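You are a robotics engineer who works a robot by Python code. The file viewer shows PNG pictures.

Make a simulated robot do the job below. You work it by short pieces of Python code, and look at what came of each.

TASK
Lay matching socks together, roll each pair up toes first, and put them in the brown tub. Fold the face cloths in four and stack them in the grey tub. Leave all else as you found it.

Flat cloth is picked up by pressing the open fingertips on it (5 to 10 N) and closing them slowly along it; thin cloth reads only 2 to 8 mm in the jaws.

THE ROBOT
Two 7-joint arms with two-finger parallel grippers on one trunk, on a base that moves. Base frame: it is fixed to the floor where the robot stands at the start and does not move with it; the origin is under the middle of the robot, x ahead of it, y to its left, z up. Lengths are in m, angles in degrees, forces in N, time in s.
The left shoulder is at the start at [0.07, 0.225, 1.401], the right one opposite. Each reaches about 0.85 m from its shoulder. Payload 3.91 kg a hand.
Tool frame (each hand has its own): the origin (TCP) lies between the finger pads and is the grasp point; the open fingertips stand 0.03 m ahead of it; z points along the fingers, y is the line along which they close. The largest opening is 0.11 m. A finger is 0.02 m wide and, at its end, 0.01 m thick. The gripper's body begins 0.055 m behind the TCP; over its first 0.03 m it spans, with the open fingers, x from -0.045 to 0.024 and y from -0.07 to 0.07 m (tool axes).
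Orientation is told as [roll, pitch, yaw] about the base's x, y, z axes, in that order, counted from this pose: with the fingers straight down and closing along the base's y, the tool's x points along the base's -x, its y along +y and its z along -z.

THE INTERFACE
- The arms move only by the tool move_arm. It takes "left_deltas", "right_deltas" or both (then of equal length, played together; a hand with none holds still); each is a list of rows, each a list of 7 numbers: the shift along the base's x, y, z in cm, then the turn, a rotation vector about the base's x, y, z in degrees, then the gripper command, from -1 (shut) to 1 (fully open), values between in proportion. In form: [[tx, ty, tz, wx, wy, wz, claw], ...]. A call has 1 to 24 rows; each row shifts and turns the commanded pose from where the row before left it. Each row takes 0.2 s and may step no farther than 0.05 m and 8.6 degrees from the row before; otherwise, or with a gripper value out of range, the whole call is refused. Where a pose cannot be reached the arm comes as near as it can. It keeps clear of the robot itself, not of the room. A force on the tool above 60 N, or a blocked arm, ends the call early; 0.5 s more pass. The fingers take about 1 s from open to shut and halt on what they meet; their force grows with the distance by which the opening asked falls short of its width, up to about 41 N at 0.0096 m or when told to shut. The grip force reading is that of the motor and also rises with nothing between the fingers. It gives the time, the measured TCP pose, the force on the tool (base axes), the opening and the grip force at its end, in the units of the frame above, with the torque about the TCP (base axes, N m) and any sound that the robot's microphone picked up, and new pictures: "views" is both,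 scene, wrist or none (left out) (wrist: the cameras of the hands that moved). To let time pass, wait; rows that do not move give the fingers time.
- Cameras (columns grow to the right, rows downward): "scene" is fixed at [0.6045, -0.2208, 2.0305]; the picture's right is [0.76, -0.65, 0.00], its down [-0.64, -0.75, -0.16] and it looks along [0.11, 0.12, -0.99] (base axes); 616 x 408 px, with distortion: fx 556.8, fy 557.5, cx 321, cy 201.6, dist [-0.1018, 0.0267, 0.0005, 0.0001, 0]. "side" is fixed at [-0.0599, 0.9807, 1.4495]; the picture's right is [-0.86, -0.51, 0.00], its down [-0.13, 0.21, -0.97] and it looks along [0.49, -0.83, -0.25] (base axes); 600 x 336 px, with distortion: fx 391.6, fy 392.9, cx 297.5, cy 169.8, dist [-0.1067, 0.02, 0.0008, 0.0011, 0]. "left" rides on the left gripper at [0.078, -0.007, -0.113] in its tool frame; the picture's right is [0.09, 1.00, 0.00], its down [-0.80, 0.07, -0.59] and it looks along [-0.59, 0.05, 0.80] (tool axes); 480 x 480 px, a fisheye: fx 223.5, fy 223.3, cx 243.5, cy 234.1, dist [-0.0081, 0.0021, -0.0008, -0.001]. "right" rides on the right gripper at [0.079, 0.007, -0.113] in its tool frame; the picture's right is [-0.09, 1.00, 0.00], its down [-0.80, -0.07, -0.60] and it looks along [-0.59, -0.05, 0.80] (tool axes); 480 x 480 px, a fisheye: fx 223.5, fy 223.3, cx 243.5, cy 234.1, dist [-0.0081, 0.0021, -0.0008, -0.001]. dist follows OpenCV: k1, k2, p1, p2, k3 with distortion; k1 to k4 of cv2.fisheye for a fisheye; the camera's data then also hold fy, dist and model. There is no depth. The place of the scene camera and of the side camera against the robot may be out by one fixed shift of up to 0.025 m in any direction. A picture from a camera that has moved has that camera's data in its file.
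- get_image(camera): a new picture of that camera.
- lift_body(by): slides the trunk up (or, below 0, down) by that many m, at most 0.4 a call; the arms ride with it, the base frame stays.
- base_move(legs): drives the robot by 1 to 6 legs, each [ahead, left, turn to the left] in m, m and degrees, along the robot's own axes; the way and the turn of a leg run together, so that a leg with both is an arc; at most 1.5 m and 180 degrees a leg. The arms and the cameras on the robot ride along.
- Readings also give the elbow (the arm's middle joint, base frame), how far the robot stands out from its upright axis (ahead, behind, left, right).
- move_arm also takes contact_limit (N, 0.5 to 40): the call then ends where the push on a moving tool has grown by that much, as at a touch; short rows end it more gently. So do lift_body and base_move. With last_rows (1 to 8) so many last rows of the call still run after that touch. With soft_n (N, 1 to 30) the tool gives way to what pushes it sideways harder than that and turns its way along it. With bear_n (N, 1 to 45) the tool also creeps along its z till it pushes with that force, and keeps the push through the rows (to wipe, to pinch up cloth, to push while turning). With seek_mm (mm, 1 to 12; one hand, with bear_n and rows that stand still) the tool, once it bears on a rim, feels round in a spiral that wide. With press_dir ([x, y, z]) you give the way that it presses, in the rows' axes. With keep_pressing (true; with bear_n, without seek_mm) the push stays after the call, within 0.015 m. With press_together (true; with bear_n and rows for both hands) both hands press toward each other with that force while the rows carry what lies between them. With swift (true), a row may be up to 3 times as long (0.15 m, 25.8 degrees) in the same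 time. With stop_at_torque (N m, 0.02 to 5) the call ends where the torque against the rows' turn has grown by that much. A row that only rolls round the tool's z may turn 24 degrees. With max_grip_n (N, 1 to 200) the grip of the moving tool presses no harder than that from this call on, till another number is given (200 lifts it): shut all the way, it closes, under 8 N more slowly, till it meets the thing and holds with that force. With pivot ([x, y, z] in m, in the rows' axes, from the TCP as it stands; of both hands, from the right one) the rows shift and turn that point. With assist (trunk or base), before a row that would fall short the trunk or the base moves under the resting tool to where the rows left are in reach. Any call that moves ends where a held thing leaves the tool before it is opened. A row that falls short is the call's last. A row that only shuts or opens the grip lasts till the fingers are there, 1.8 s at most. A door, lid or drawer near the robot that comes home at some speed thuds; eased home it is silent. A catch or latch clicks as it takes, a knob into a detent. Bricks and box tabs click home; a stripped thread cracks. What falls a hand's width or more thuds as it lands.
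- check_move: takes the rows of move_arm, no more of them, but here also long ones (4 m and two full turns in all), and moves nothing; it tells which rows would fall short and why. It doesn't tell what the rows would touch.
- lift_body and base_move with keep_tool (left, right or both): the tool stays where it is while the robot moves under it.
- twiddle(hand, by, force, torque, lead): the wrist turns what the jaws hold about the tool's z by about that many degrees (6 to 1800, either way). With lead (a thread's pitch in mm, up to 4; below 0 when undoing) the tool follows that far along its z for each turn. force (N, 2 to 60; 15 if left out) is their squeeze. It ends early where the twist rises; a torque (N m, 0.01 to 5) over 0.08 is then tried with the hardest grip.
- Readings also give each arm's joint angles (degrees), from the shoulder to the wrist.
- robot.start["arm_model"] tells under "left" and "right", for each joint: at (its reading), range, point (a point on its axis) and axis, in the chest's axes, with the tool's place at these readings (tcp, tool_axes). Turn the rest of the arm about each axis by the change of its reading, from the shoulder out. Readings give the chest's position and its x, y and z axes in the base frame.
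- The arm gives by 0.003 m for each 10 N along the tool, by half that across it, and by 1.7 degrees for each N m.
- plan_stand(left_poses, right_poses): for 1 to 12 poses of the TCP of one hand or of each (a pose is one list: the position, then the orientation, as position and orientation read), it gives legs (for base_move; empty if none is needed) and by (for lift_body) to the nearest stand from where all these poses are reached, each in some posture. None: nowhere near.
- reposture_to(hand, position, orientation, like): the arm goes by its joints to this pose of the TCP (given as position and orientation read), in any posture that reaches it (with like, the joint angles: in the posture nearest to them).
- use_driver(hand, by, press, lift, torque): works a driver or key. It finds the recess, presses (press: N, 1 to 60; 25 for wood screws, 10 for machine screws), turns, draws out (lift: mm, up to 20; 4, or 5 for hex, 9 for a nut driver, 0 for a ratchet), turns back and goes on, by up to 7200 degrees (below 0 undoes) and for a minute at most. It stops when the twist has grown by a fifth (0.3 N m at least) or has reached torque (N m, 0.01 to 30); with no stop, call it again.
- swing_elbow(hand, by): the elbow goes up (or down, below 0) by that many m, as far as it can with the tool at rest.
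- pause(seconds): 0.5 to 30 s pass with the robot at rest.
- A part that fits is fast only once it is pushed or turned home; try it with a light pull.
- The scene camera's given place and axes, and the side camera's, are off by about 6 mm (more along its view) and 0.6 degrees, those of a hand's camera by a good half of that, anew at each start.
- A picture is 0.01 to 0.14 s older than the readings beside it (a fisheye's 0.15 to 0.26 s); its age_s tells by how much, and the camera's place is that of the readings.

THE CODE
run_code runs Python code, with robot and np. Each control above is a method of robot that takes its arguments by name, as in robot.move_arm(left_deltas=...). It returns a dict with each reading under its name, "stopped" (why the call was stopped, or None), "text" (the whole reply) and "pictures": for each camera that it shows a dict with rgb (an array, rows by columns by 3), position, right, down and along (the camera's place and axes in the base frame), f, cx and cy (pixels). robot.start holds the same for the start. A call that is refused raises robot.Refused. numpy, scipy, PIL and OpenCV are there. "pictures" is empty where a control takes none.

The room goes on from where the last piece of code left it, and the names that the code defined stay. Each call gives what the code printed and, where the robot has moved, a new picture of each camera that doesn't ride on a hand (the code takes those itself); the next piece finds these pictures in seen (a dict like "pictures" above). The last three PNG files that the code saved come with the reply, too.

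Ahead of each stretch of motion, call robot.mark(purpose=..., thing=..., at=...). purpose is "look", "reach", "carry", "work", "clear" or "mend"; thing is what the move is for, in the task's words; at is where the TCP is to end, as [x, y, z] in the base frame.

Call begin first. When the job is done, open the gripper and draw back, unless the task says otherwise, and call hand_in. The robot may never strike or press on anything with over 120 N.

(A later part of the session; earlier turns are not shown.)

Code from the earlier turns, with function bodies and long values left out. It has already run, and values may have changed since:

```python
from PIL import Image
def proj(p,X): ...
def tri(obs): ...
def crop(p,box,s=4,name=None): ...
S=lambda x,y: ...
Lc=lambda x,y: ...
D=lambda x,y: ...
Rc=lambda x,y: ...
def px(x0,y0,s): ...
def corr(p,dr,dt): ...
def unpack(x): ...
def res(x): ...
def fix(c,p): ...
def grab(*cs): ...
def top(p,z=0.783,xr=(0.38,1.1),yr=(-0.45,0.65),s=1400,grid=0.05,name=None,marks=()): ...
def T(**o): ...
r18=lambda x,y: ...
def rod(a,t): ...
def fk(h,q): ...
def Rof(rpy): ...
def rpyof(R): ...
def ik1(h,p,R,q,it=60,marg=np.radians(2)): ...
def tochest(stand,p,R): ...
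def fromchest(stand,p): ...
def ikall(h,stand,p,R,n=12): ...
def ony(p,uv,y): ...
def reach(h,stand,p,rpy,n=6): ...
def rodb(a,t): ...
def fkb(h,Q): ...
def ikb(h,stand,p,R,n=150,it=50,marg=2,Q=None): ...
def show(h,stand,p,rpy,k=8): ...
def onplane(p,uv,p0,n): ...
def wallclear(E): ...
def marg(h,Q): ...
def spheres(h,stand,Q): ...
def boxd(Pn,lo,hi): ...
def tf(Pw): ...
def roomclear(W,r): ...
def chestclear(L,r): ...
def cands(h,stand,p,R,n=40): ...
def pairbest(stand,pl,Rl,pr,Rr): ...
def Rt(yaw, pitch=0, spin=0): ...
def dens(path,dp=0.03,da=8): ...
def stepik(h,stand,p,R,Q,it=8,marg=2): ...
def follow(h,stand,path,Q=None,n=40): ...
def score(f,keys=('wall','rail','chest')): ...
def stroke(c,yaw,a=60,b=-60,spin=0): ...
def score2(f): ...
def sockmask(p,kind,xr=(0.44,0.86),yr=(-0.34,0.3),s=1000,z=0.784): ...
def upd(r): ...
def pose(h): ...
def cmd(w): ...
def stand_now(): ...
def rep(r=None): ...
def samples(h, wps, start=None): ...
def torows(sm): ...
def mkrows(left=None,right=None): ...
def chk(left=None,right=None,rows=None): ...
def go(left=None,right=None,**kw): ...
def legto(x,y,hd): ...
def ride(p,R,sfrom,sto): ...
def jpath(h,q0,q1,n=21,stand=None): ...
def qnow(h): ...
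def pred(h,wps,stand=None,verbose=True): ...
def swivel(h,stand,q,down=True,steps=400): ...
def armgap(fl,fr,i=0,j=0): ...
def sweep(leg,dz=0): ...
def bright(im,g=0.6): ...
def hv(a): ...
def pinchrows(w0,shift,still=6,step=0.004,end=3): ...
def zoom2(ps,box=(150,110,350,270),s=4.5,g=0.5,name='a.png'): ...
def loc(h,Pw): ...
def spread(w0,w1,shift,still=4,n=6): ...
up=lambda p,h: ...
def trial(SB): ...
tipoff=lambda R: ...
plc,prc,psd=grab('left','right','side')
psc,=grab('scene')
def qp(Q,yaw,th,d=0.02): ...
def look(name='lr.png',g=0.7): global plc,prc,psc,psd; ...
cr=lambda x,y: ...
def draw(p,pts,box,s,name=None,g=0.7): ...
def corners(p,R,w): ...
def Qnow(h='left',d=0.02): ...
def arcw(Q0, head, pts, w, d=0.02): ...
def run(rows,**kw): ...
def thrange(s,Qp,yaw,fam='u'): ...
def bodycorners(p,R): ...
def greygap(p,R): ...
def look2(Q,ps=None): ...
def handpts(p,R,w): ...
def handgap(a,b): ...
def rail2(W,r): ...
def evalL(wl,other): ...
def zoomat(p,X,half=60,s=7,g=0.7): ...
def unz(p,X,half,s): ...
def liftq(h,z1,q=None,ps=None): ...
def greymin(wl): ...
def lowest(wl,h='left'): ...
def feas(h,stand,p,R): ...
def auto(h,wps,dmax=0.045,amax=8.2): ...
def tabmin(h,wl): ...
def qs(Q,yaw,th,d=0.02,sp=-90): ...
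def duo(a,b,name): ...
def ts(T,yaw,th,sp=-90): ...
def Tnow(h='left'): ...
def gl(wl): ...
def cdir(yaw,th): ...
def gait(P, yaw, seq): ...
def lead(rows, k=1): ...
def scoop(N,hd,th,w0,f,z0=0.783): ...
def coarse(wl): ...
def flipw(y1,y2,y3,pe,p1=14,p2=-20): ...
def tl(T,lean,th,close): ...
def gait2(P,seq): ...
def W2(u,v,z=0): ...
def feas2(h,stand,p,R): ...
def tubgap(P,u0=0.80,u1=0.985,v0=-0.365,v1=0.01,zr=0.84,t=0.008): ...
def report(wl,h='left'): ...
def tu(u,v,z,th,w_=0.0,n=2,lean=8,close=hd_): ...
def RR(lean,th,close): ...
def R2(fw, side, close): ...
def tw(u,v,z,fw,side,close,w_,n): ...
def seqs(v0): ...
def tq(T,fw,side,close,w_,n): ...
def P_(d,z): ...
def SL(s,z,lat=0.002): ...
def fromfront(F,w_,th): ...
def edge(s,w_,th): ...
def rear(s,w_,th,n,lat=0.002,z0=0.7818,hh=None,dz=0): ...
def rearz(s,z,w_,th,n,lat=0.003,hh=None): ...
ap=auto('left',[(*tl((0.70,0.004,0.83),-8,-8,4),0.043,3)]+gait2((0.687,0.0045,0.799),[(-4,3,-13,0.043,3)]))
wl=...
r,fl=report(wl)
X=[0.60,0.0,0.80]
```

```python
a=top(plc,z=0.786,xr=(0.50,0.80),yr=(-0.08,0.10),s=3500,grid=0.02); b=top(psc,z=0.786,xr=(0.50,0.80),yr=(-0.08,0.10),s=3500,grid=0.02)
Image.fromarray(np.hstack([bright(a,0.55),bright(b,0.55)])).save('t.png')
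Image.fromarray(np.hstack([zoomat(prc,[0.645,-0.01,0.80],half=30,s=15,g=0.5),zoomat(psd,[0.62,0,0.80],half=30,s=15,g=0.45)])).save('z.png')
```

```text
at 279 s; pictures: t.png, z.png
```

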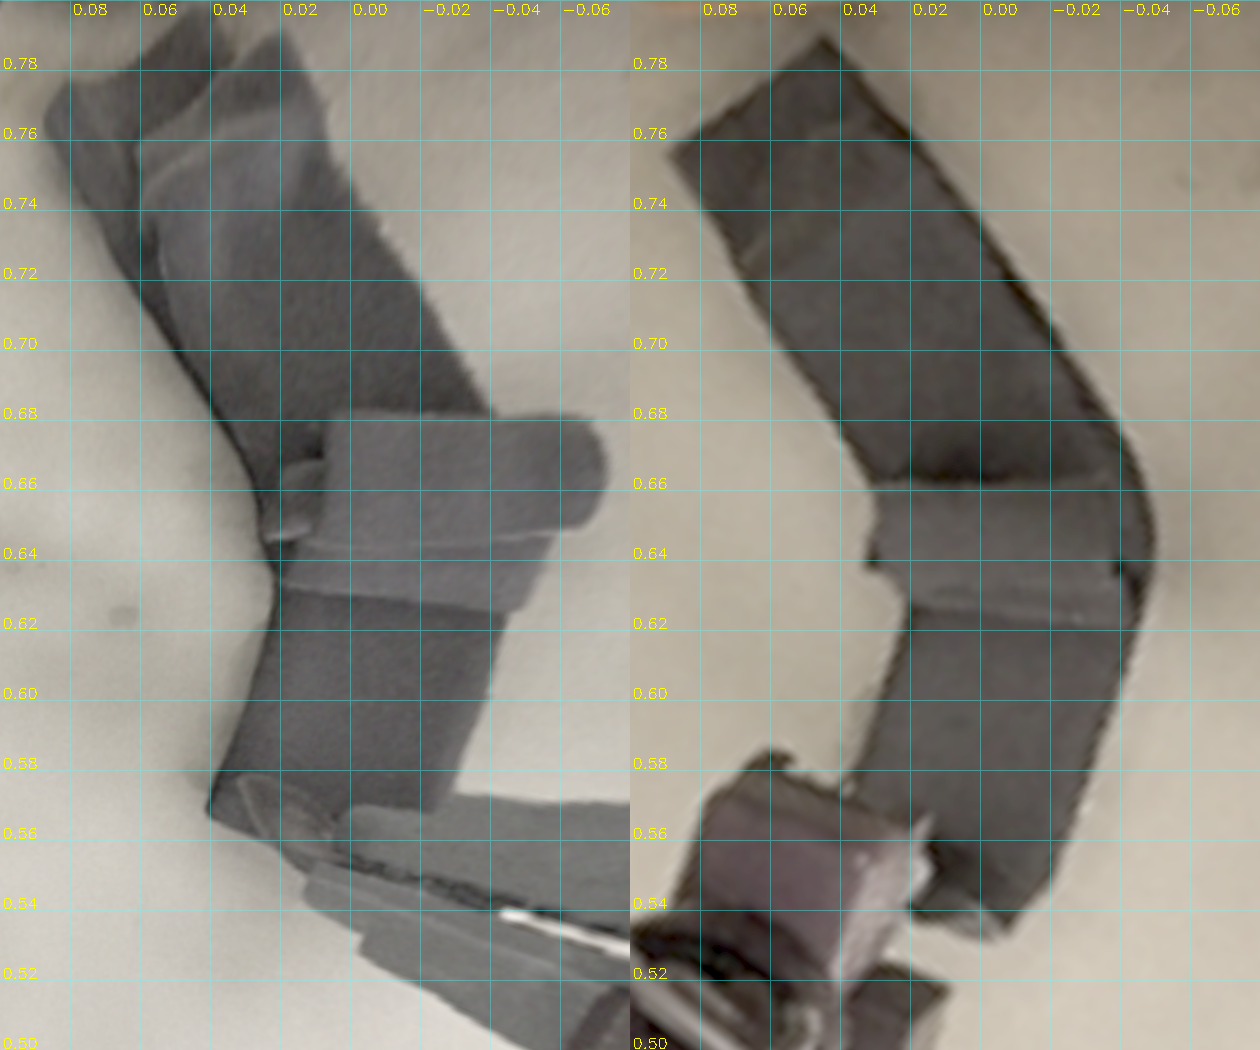

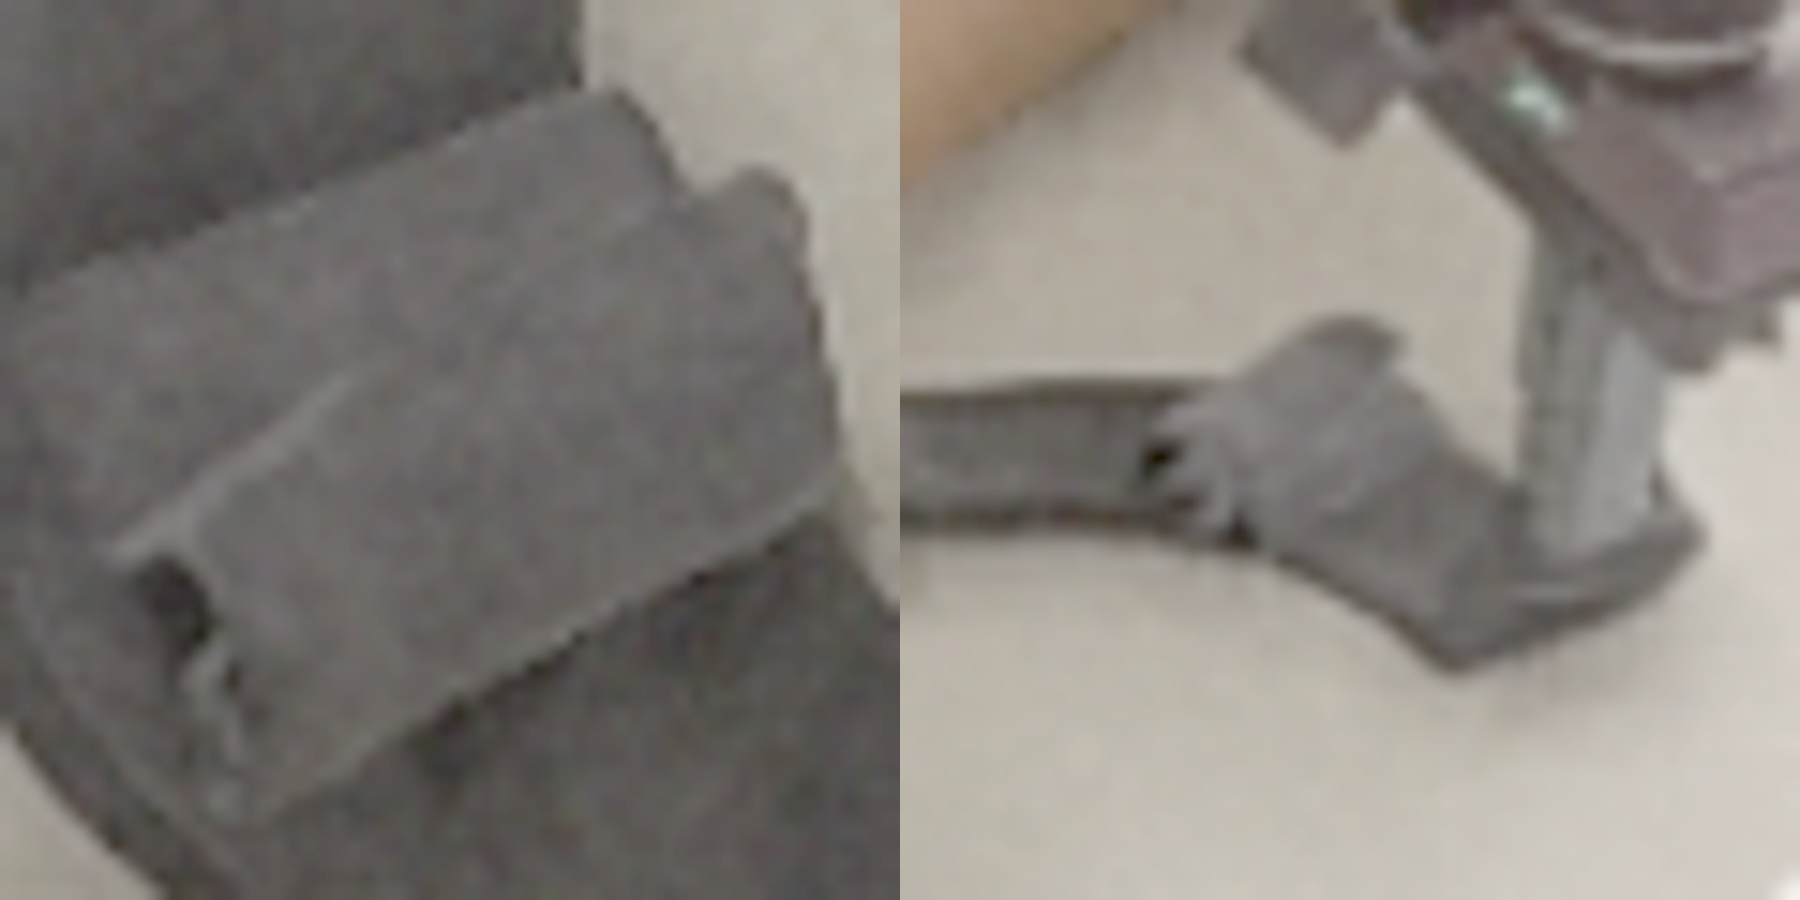

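```python
wl=auto('left',[(*tl((0.570,0.009,0.824),-24,-14,-19),0,3),(*tl((0.590,0.001,0.814),-20,-36,-17),0,3),(*tl((0.601,-0.002,0.801),-18,-48,-16),0,2)])
r,fl=report(wl); assert 'every row' in r['text']
robot.mark(purpose="work", thing="outer toe of the black socks, first turn", at=[0.622,-0.009,0.821])
go(left=wl)
look()
X=[0.59,0.0,0.80]
Image.fromarray(np.hstack([zoomat(prc,X,half=64,s=7,g=0.5),zoomat(psd,X,half=32,s=14,g=0.45)])).save('z.png'); print(Tnow('left'))
```

```text
pred left err 0.0000 [  63.   -0. -125.   50.  -82.   34.   42.] el [0.68 0.1  1.2 ] {'wall': 0.218, 'rail': 0.029, 'postL': 0.187, 'back': 0.261, 'grey': 0.181, 'brown': 0.062, 'chest': 0.075}
 grey 0.176 tub 0.055 rail 0.037 hand 0.067 low 0.792 rows 9
check: every row is in reach
  text: ["left joints allow a turn about the tool's z of: [230.0, -130.0]", 'stops so far: 1, the hardest at 101 N']
  left [0.6215, -0.0103, 0.8221] [-48.0, 1.5, -106.7] F [-1.8, -1.6, 1.0] w 0.002 g 41.2 q [66.4, 0.4, -130.7, 55.7, -75.5, 38.6, 47.0] el [0.69, 0.093, 1.22]
  right [0.546, -0.1829, 0.87] [-0.2, 4.0, -24.8] F [-0.2, 0.2, 0.6] w 0.0299 g 0.2 q [-27.5, 10.2, -25.5, 118.8, -15.9, -92.9, 57.7] el [0.22, -0.312, 1.08]
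  t 281.4 stand (0.3175, -0.0523, -10.1, 1.3515)
[ 0.6003 -0.0034  0.802 ]
at 281 s; pictures: scene, side, lr.png, z.png
```

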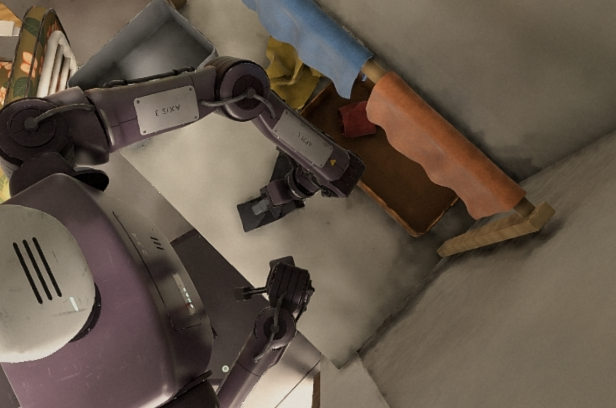

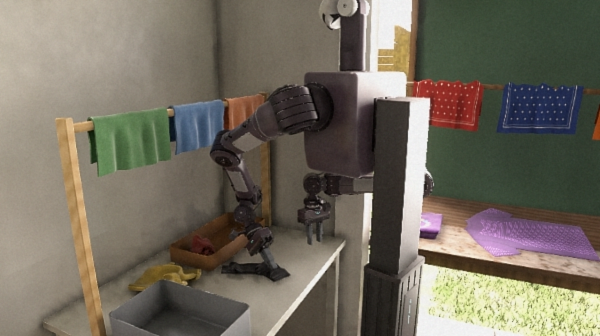

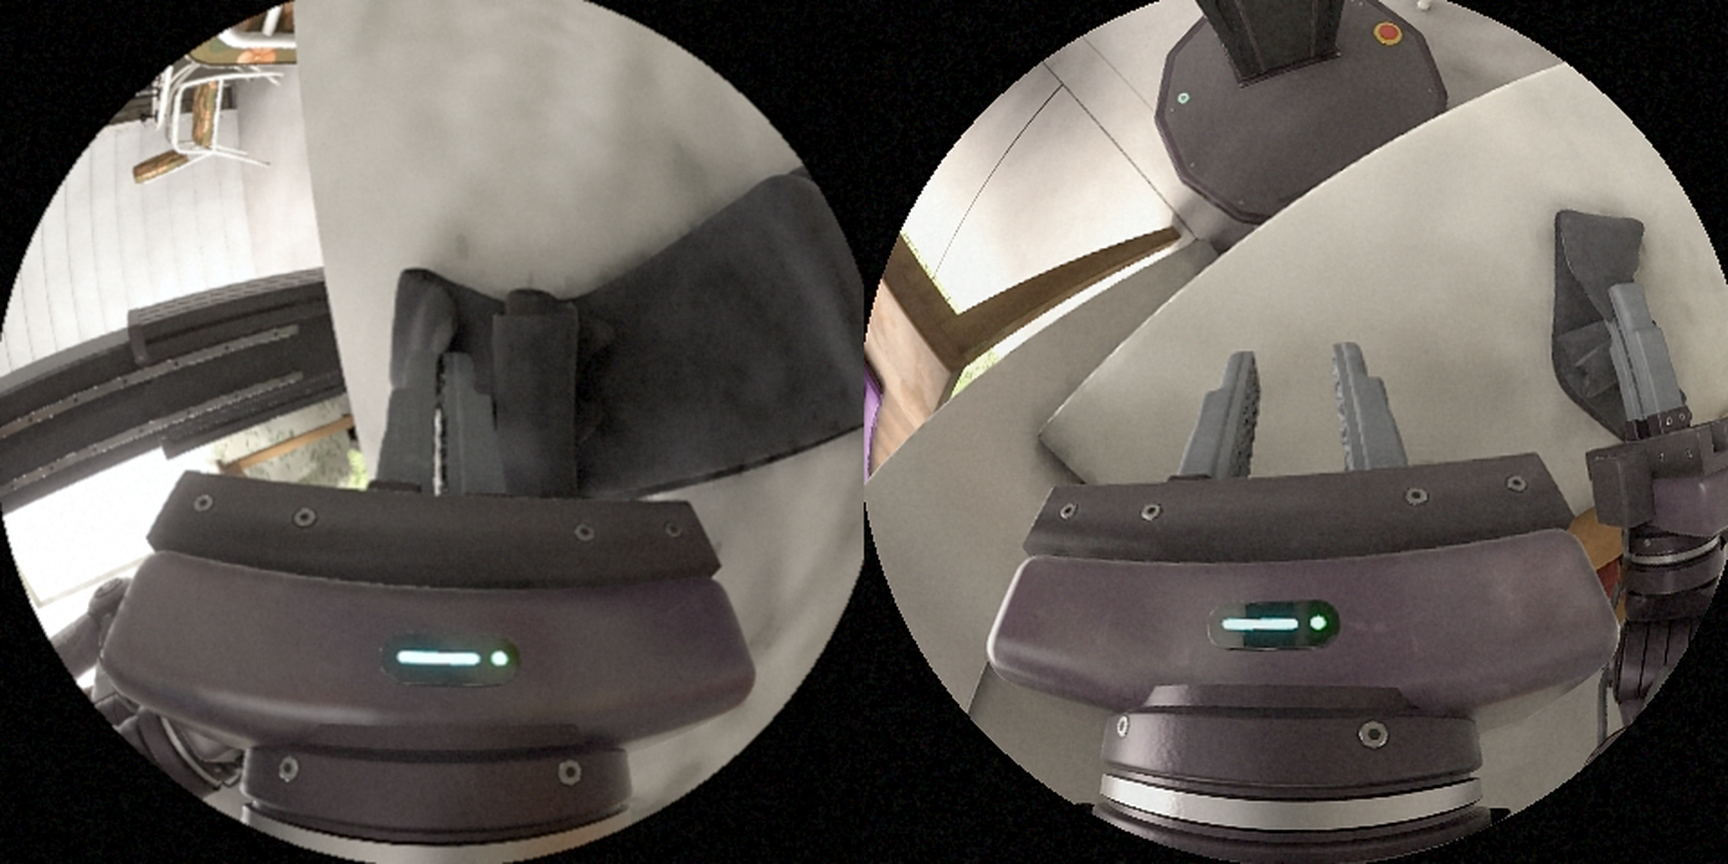

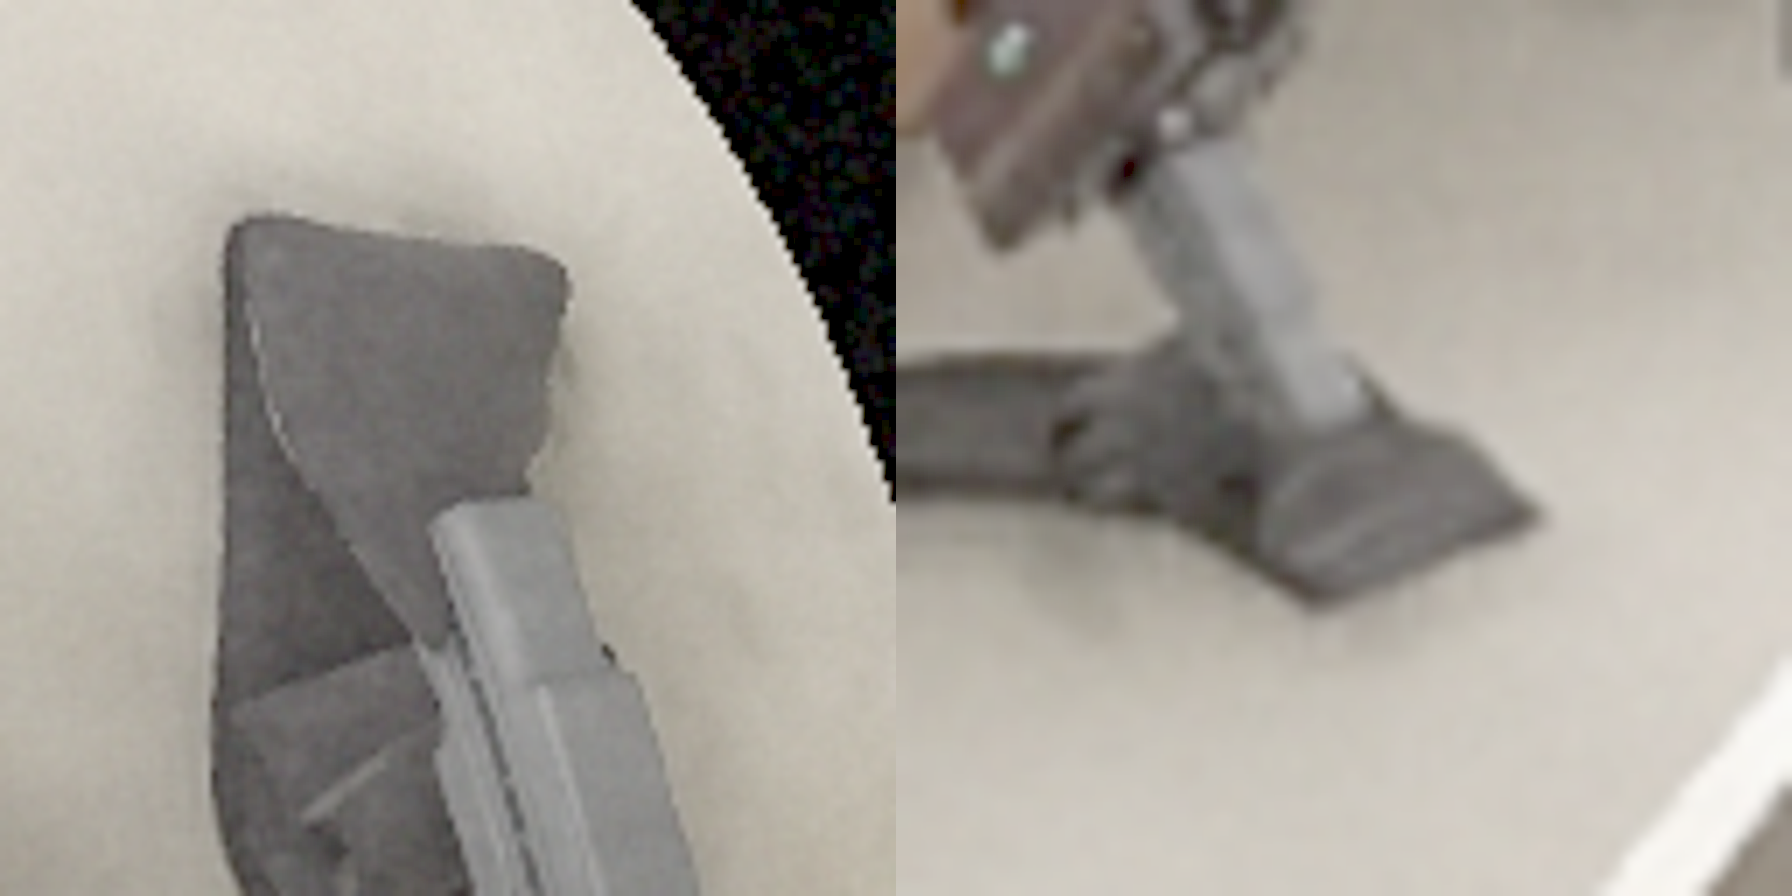

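```python
T1=Tnow('left'); ax=-pose('left')[1][:,2]
wl=auto('left',[(*tl(T1+0.006*ax+[-0.002,0,0.003],-18,-48,-16),0.014,2),(*tl(T1+0.030*ax+[-0.002,0,0.003],-19,-40,-16),0.016,2),(*tl((0.615,-0.005,0.845),-22,-18,-16),0.03,3),(*tl((0.590,0.002,0.845),-24,6,-17),0.045,3)])
r,fl=report(wl); assert 'every row' in r['text']
robot.mark(purpose="clear", thing="outer toe of the black socks", at=[0.587,0.003,0.875])
run({'left':lead(mkrows(left=wl)['left'])})
look()
X=[0.60,0.0,0.80]
Image.fromarray(np.hstack([zoomat(prc,X,half=64,s=7,g=0.5),zoomat(plc,X,half=75,s=6,g=0.45)[:896]])).save('z.png'); print(Tnow('left'))
a=top(plc,z=0.787,xr=(0.52,0.72),yr=(-0.08,0.08),s=4000,grid=0.02); b=top(prc,z=0.787,xr=(0.52,0.72),yr=(-0.08,0.08),s=4000,grid=0.02)
Image.fromarray(np.hstack([bright(a,0.55),bright(b,0.55)])).save('t.png')
```

```text
pred left err 0.0000 [  76.   27. -128.  121.  -53.  -38.   79.] el [0.71 0.23 1.28] {'wall': 0.217, 'rail': 0.001, 'postL': 0.225, 'back': 0.267, 'grey': 0.221, 'brown': 0.059, 'chest': 0.089}
 grey 0.216 tub 0.055 rail 0.009 hand 0.068 low 0.793 rows 10
check: every row is in reach
  text: ["left joints allow a turn about the tool's z of: [260.0, -110.0]", 'stops so far: 1, the hardest at 101 N']
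  left [0.5874, 0.0032, 0.8751] [6.0, -0.5, -107.1] F [-0.8, -2.4, 1.8] w 0.0449 g 0.0 q [76.3, 28.1, -128.0, 121.4, -53.8, -38.3, 79.3] el [0.706, 0.232, 1.274]
  right [0.5462, -0.1825, 0.87] [-0.2, 4.0, -24.8] F [-0.1, 0.2, 0.7] w 0.0299 g 0.0 q [-27.4, 10.0, -25.4, 118.8, -15.9, -93.1, 57.5] el [0.221, -0.311, 1.079]
  t 283.9 stand (0.3175, -0.0522, -10.1, 1.3508)
[0.5903 0.002  0.8453]
at 284 s; pictures: scene, side, lr.png, z.png, t.png
```

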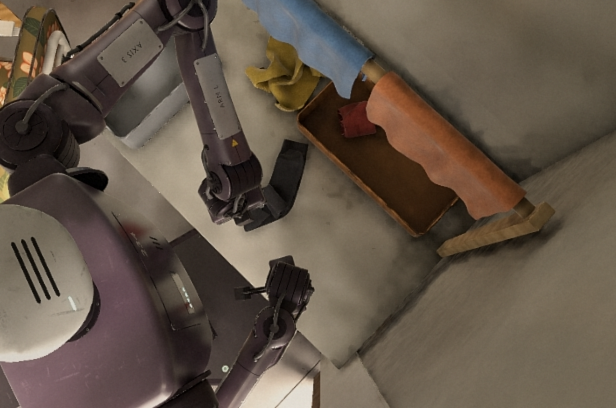

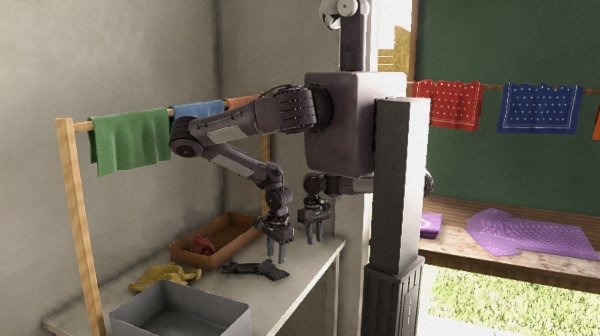

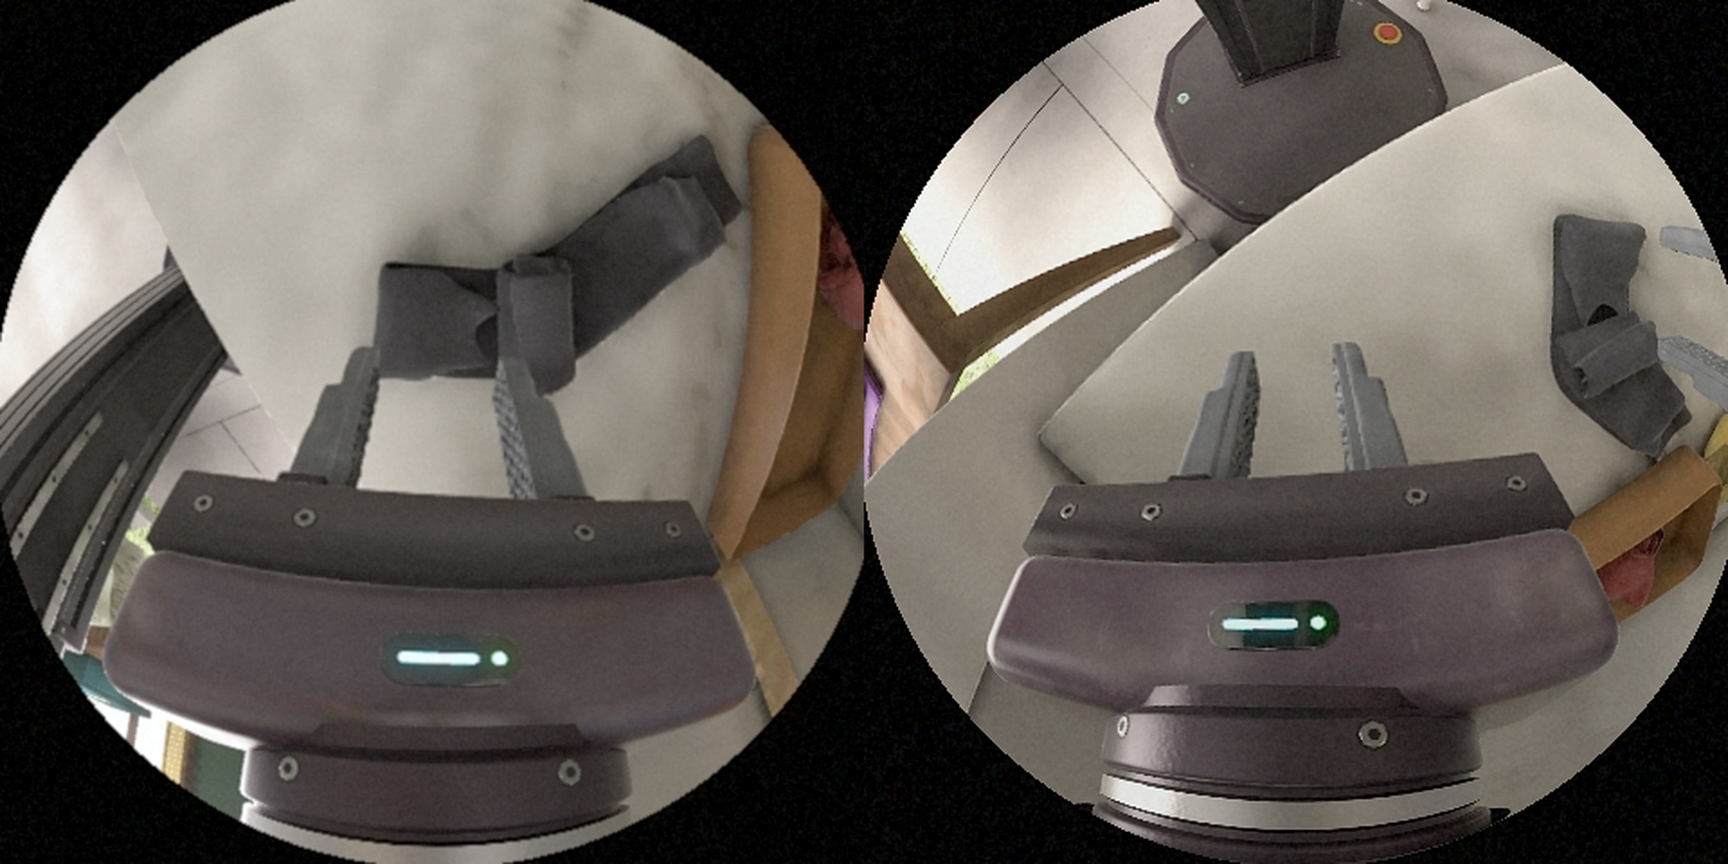

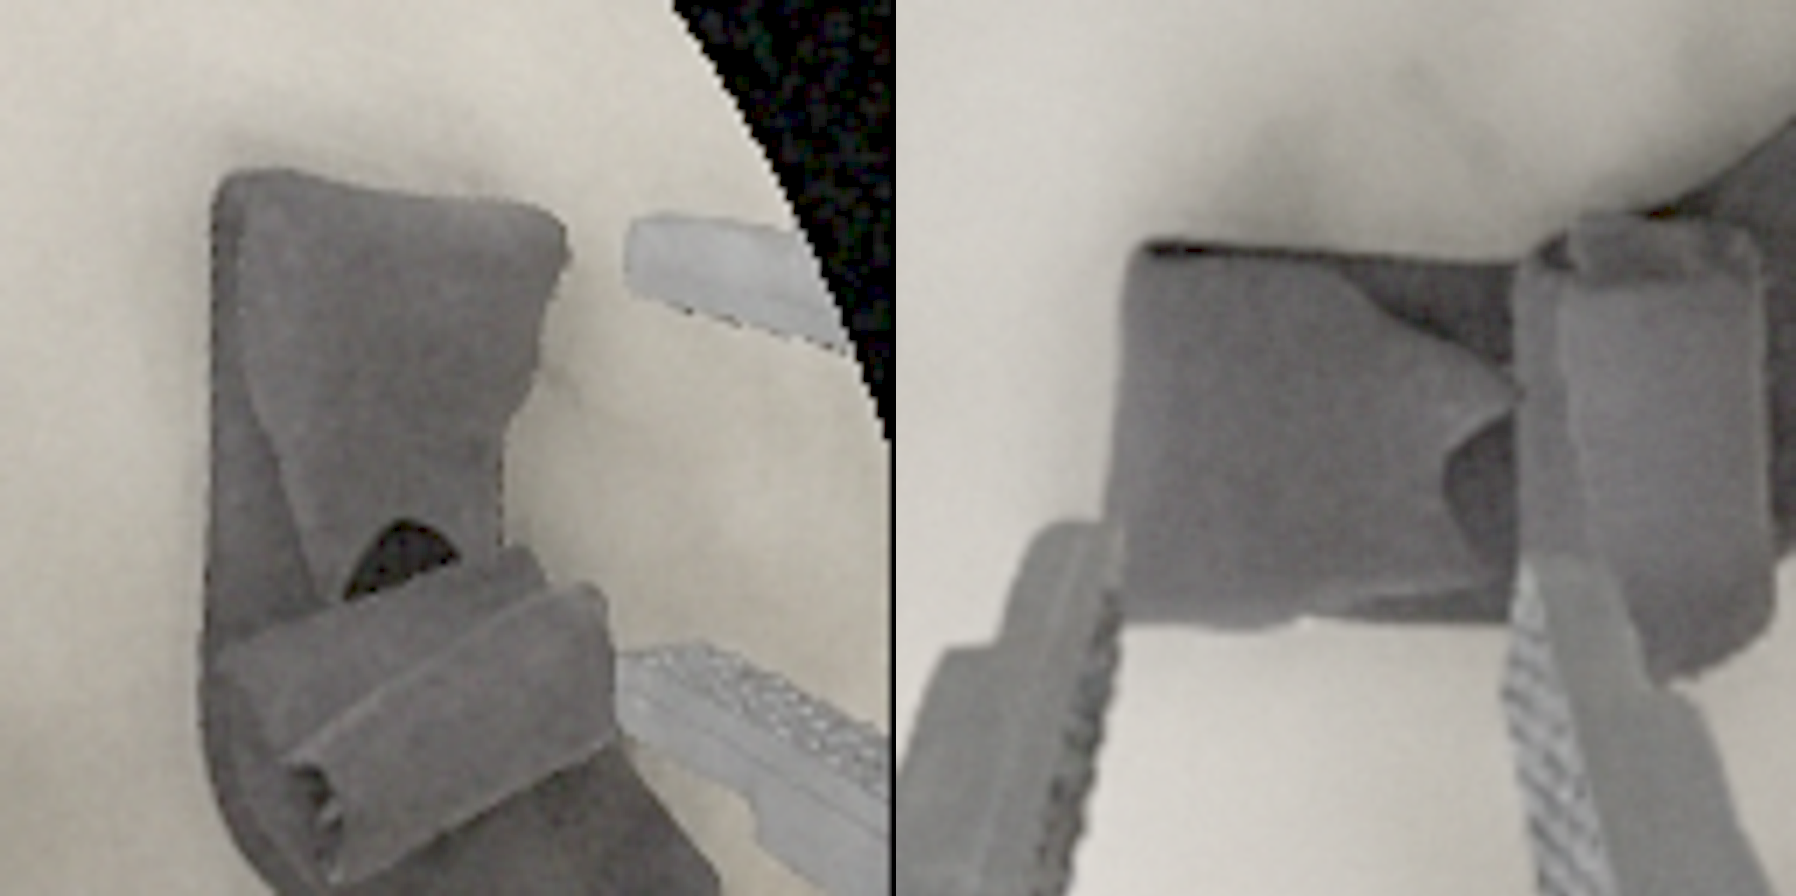

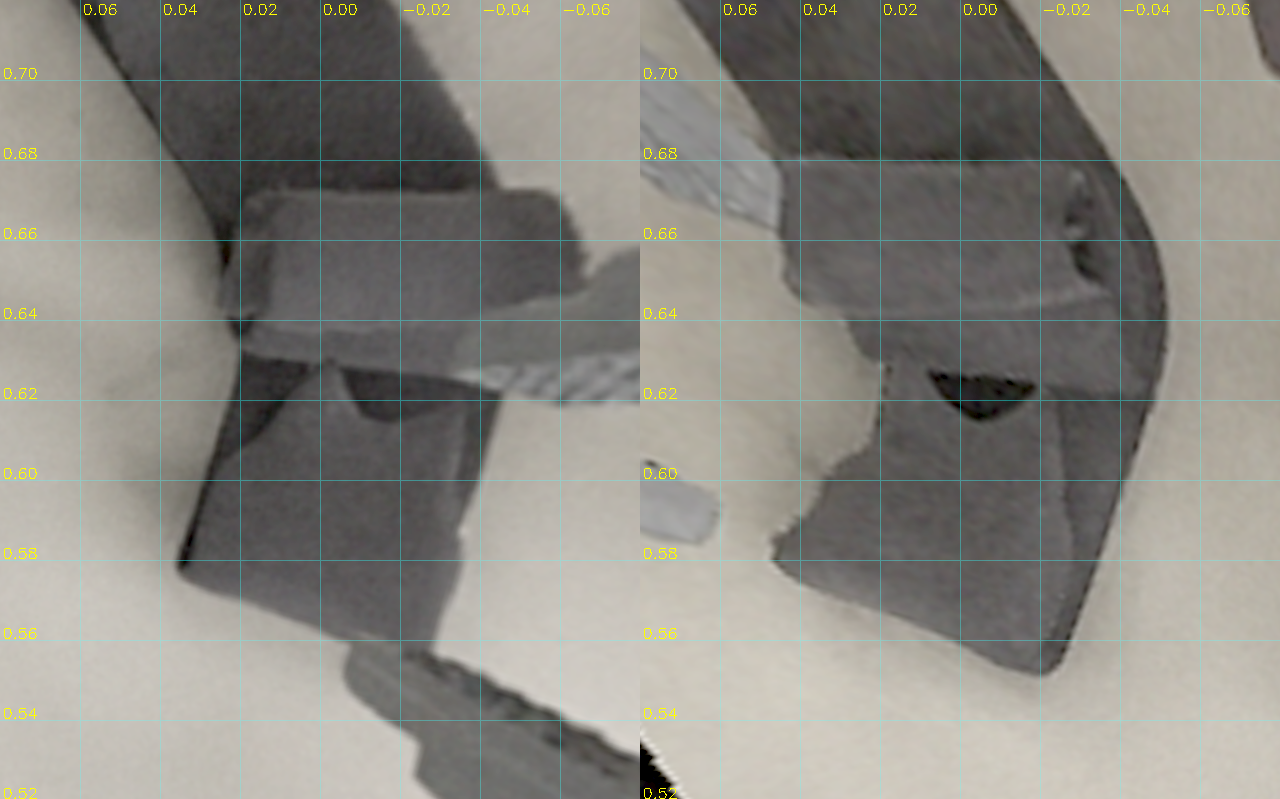

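```python
B=np.array([0.5645,0.005,0]); hd=-21; h=hv(hd); l=hv(hd+90)
sc=auto('left',[rear(-0.012,0.042,22,3,lat=0,dz=0.02),rear(-0.009,0.042,27,2,lat=0),rear(0.015,0.04,34,3,lat=0),rear(0.016,0.0,34,2,lat=0,dz=0.001),(None,None,0.0,1)])
r,fl=report(sc); assert 'every row' in r['text']
robot.mark(purpose="reach", thing="folded toe of the black socks", at=[0.564,0.005,0.813])
rows=mkrows(left=sc)['left']
run({'left':lead(rows)})
look()
X=[0.59,0.0,0.80]
Image.fromarray(np.hstack([zoomat(prc,X,half=64,s=7,g=0.5),zoomat(plc,X,half=75,s=6,g=0.45)[:896]])).save('z.png'); print(Tnow('left'))
```

```text
pred left err 0.0005 [  47.   30. -145.  110.   57.  -66.  -17.] el [0.63 0.26 1.16] {'wall': 0.322, 'rail': 0.005, 'postL': 0.209, 'back': 0.28, 'grey': 0.153, 'brown': 0.179, 'chest': 0.076}
 grey 0.168 tub 0.176 rail 0.013 hand 0.065 low 0.781 rows 11
check: every row is in reach
  text: ["left joints allow a turn about the tool's z of: [150.0, -280.0]", 'stops so far: 1, the hardest at 101 N']
  left [0.5638, 0.0066, 0.8133] [34.1, -0.3, -111.3] F [-0.8, -1.6, 2.0] w 0.0031 g 41.6 q [23.8, 42.1, -118.5, 109.9, 58.1, -53.7, -41.1] el [0.544, 0.323, 1.133]
  right [0.546, -0.1823, 0.87] [-0.2, 4.0, -24.8] F [0.1, 0.3, 0.7] w 0.0299 g 0.1 q [-27.3, 9.9, -25.3, 118.7, -15.9, -93.1, 57.4] el [0.221, -0.311, 1.079]
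  t 288.1 stand (0.3175, -0.0522, -10.1, 1.3513)
[0.5794 0.0004 0.7885]
at 288 s; pictures: scene, side, lr.png, z.png
```

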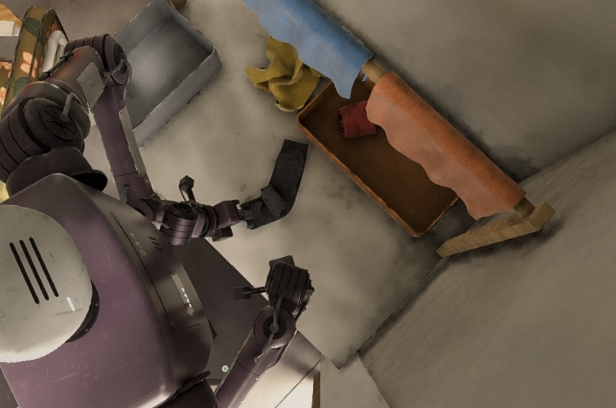

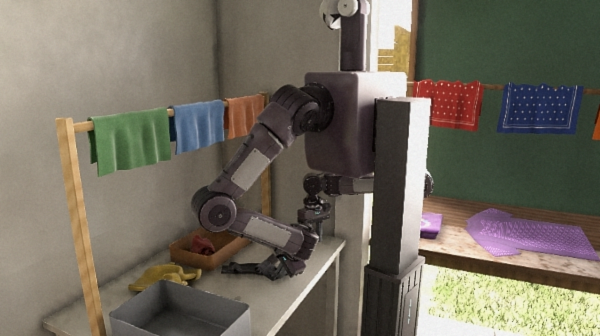

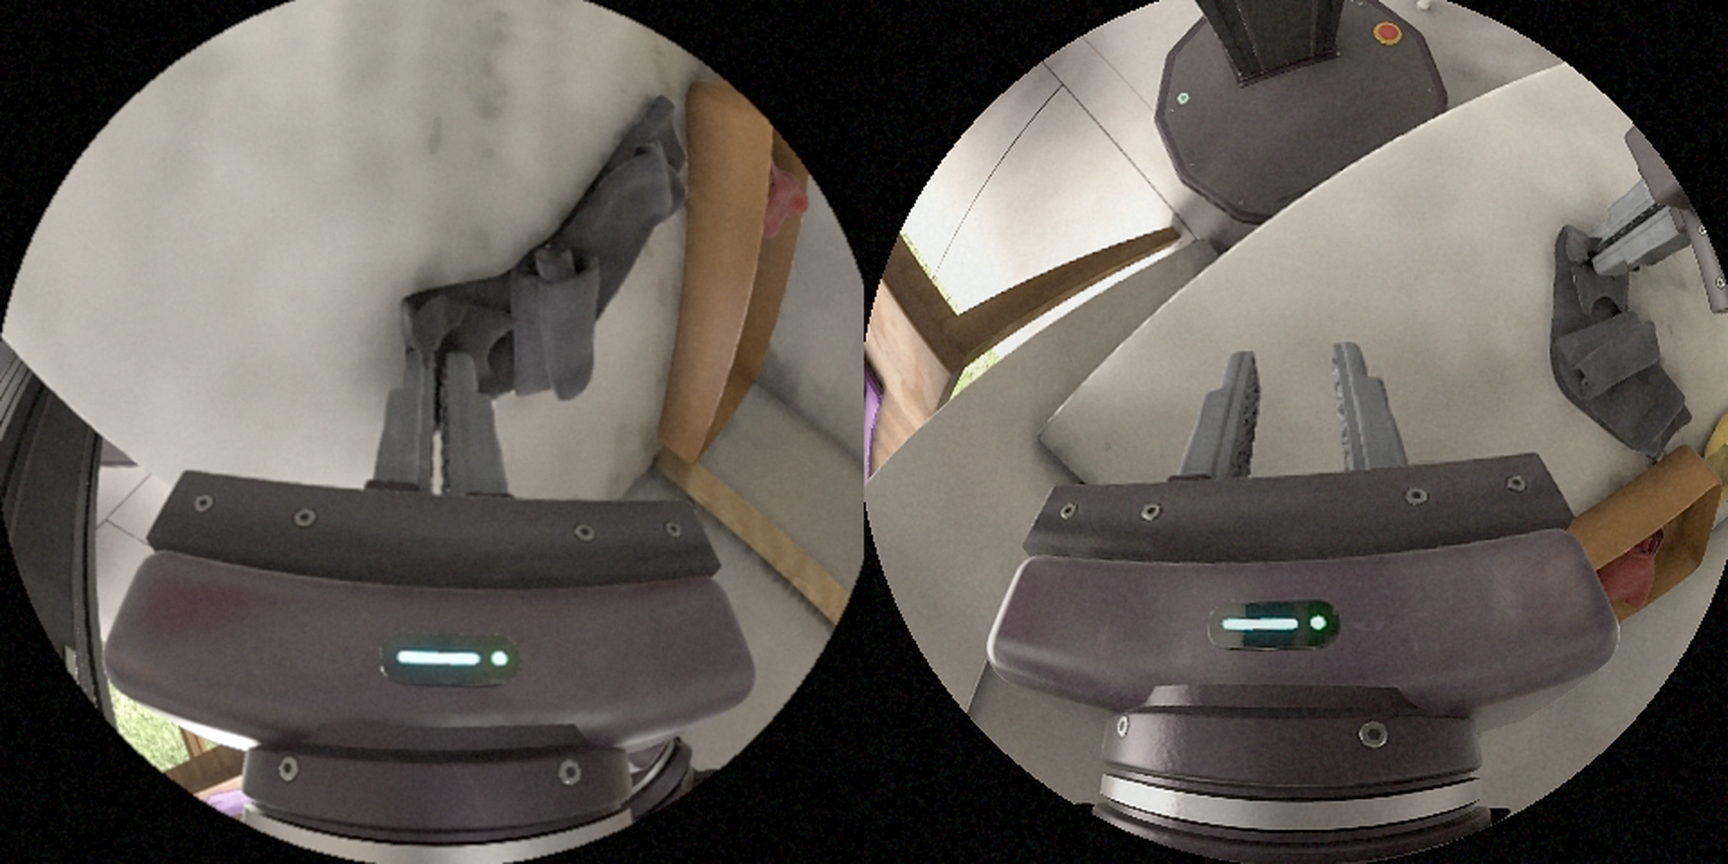

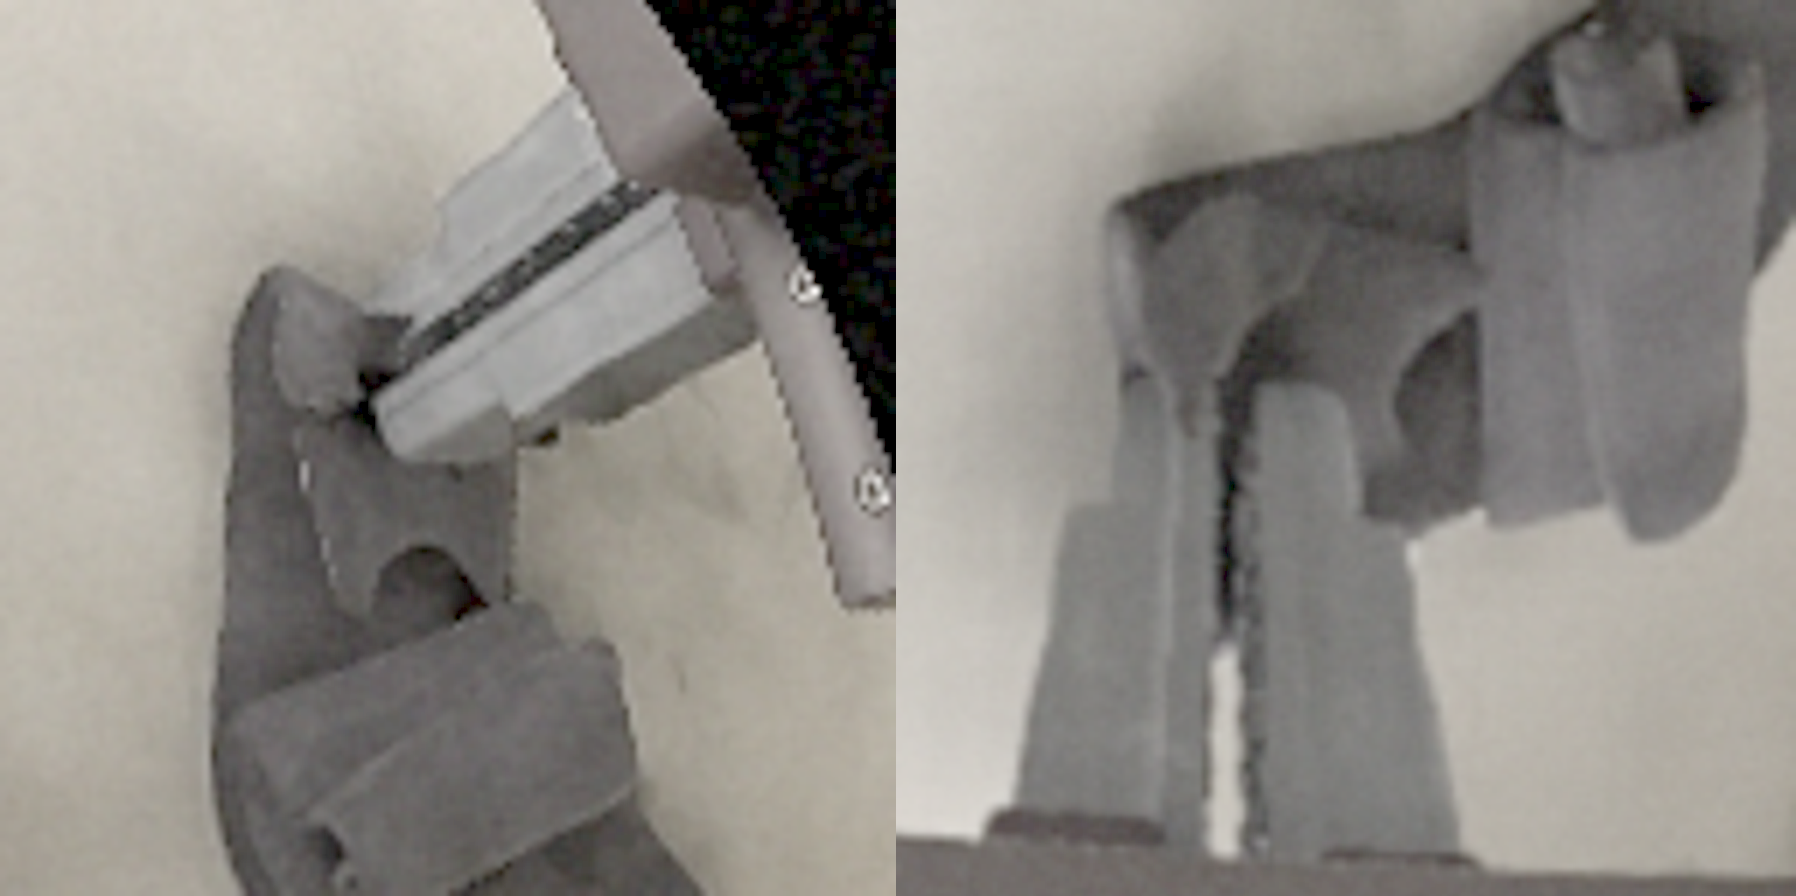

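```python
wl=auto('left',[(*tl((0.589,-0.002,0.815),-22,18,-19),0,2),(*tl((0.617,-0.006,0.832),-22,-8,-10),0,3),(*tl((0.645,-0.008,0.829),-12,-30,0),0,3),(*tl((0.659,-0.007,0.822),-2,-43,6),0,2)])
r,fl=report(wl); assert 'every row' in r['text']
robot.mark(purpose="work", thing="black socks, second turn", at=[0.679,-0.008,0.844])
go(left=wl)
look()
X=[0.645,-0.008,0.81]
Image.fromarray(np.hstack([zoomat(prc,X,half=45,s=10,g=0.5),zoomat(psd,X,half=30,s=15,g=0.45)])).save('z.png'); print(Tnow('left'))
```

```text
pred left err 0.0383 [   3.  -12.   -3.   76.   -2. -113.  -64.] el [0.45 0.09 1.06] {'wall': 0.289, 'rail': 0.131, 'postL': 0.211, 'back': 0.24, 'grey': 0.139, 'brown': 0.008, 'chest': -0.022}
 grey 0.166 tub 0.023 rail 0.143 hand 0.063 low 0.782 rows 11
check: left hand would fall short: row 9, 10, 11 (row 9: joint 6 at its end (1 is at the shoulder); short by 0.006 m and 3.0 degrees; another posture of the arm reaches the last pose; with assist the robot looks for a place from which the rows are in reach)
Traceback (most recent call last):
  File "code194", line 2, in <module>
    r,fl=report(wl); assert 'every row' in r['text']
                            ^^^^^^^^^^^^^^^^^^^^^^^^
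AssertionError
at 288 s; pictures: scene, side
```

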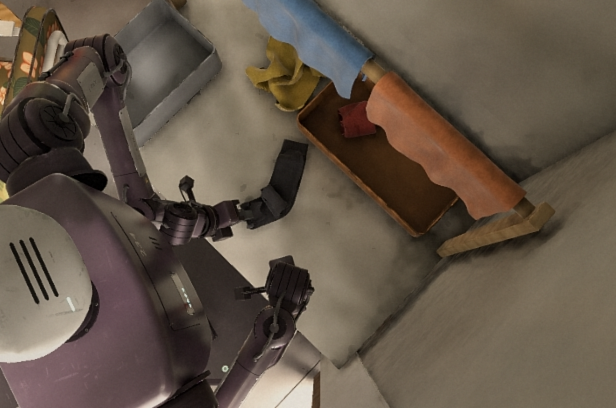

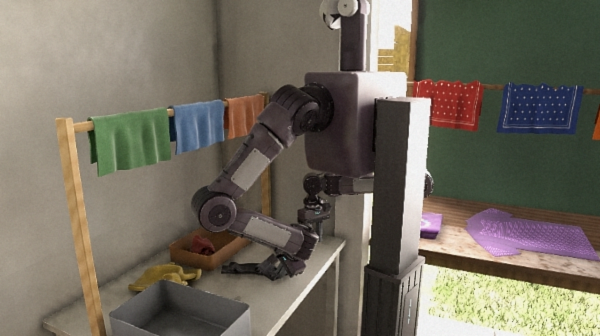

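```python
for lh in ((-22,-30,-24,-10),(-15,-40,-30,-14),(-10,-55,-35,-15),(-10,-70,-40,-18)):
    wl=auto('left',[(*tl((0.589,-0.002,0.815),lh[0],18,-19),0,2),(*tl((0.617,-0.006,0.832),lh[1],-10,-10),0,3),(*tl((0.645,-0.008,0.829),lh[2],-30,0),0,3),(*tl((0.659,-0.007,0.822),lh[3],-43,6),0,2)])
    print(lh); r,fl=report(wl)
```

```text
(-22, -30, -24, -10)
pred left err 0.0418 [   3.  -10.   -7.   75.   -5. -113.  -58.] el [0.45 0.1  1.06] {'wall': 0.27, 'rail': 0.135, 'postL': 0.211, 'back': 0.248, 'grey': 0.139, 'brown': 0.011, 'chest': -0.012}
 grey 0.166 tub 0.024 rail 0.147 hand 0.057 low 0.782 rows 11
check: left hand would fall short: row 9, 10, 11 (row 9: joint 6 at its end (1 is at the shoulder); short by 0.007 m and 4.0 degrees; another posture of the arm reaches the last pose; with assist the robot looks for a place from which the rows are in reach)
(-15, -40, -30, -14)
pred left err 0.0424 [   5.   -9.  -10.   73.   -3. -113.  -57.] el [0.46 0.1  1.06] {'wall': 0.261, 'rail': 0.138, 'postL': 0.215, 'back': 0.247, 'grey': 0.139, 'brown': 0.009, 'chest': 0.005}
 grey 0.166 tub 0.025 rail 0.151 hand 0.051 low 0.782 rows 12
check: left hand would fall short: row 10, 11, 12 (row 10: joint 6 at its end (1 is at the shoulder); short by 0.01 m and 6.0 degrees; another posture of the arm reaches the last pose; with assist the robot looks for a place from which the rows are in reach)
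(-10, -55, -35, -15)
pred left err 0.0429 [   4.   -9.  -10.   74.   -5. -113.  -56.] el [0.46 0.1  1.06] {'wall': 0.255, 'rail': 0.141, 'postL': 0.216, 'back': 0.25, 'grey': 0.139, 'brown': 0.011, 'chest': 0.005}
 grey 0.166 tub 0.025 rail 0.154 hand 0.046 low 0.782 rows 13
check: left hand would fall short: row 10, 11, 12, 13 (row 10: joint 6 at its end (1 is at the shoulder); short by 0.009 m and 5.0 degrees; another posture of the arm reaches the last pose; with assist the robot looks for a place from which the rows are in reach)
(-10, -70, -40, -18)
pred left err 0.0435 [   5.   -8.  -13.   73.   -3. -113.  -55.] el [0.46 0.11 1.06] {'wall': 0.248, 'rail': 0.145, 'postL': 0.216, 'back': 0.251, 'grey': 0.139, 'brown': 0.01, 'chest': 0.008}
 grey 0.166 tub 0.026 rail 0.158 hand 0.041 low 0.782 rows 13
check: left hand would fall short: row 10, 11, 12, 13 (row 10: joint 6 at its end (1 is at the shoulder); short by 0.008 m and 5.0 degrees; another posture of the arm reaches the last pose; with assist the robot looks for a place from which the rows are in reach)
at 288 s; pictures: scene, side
```

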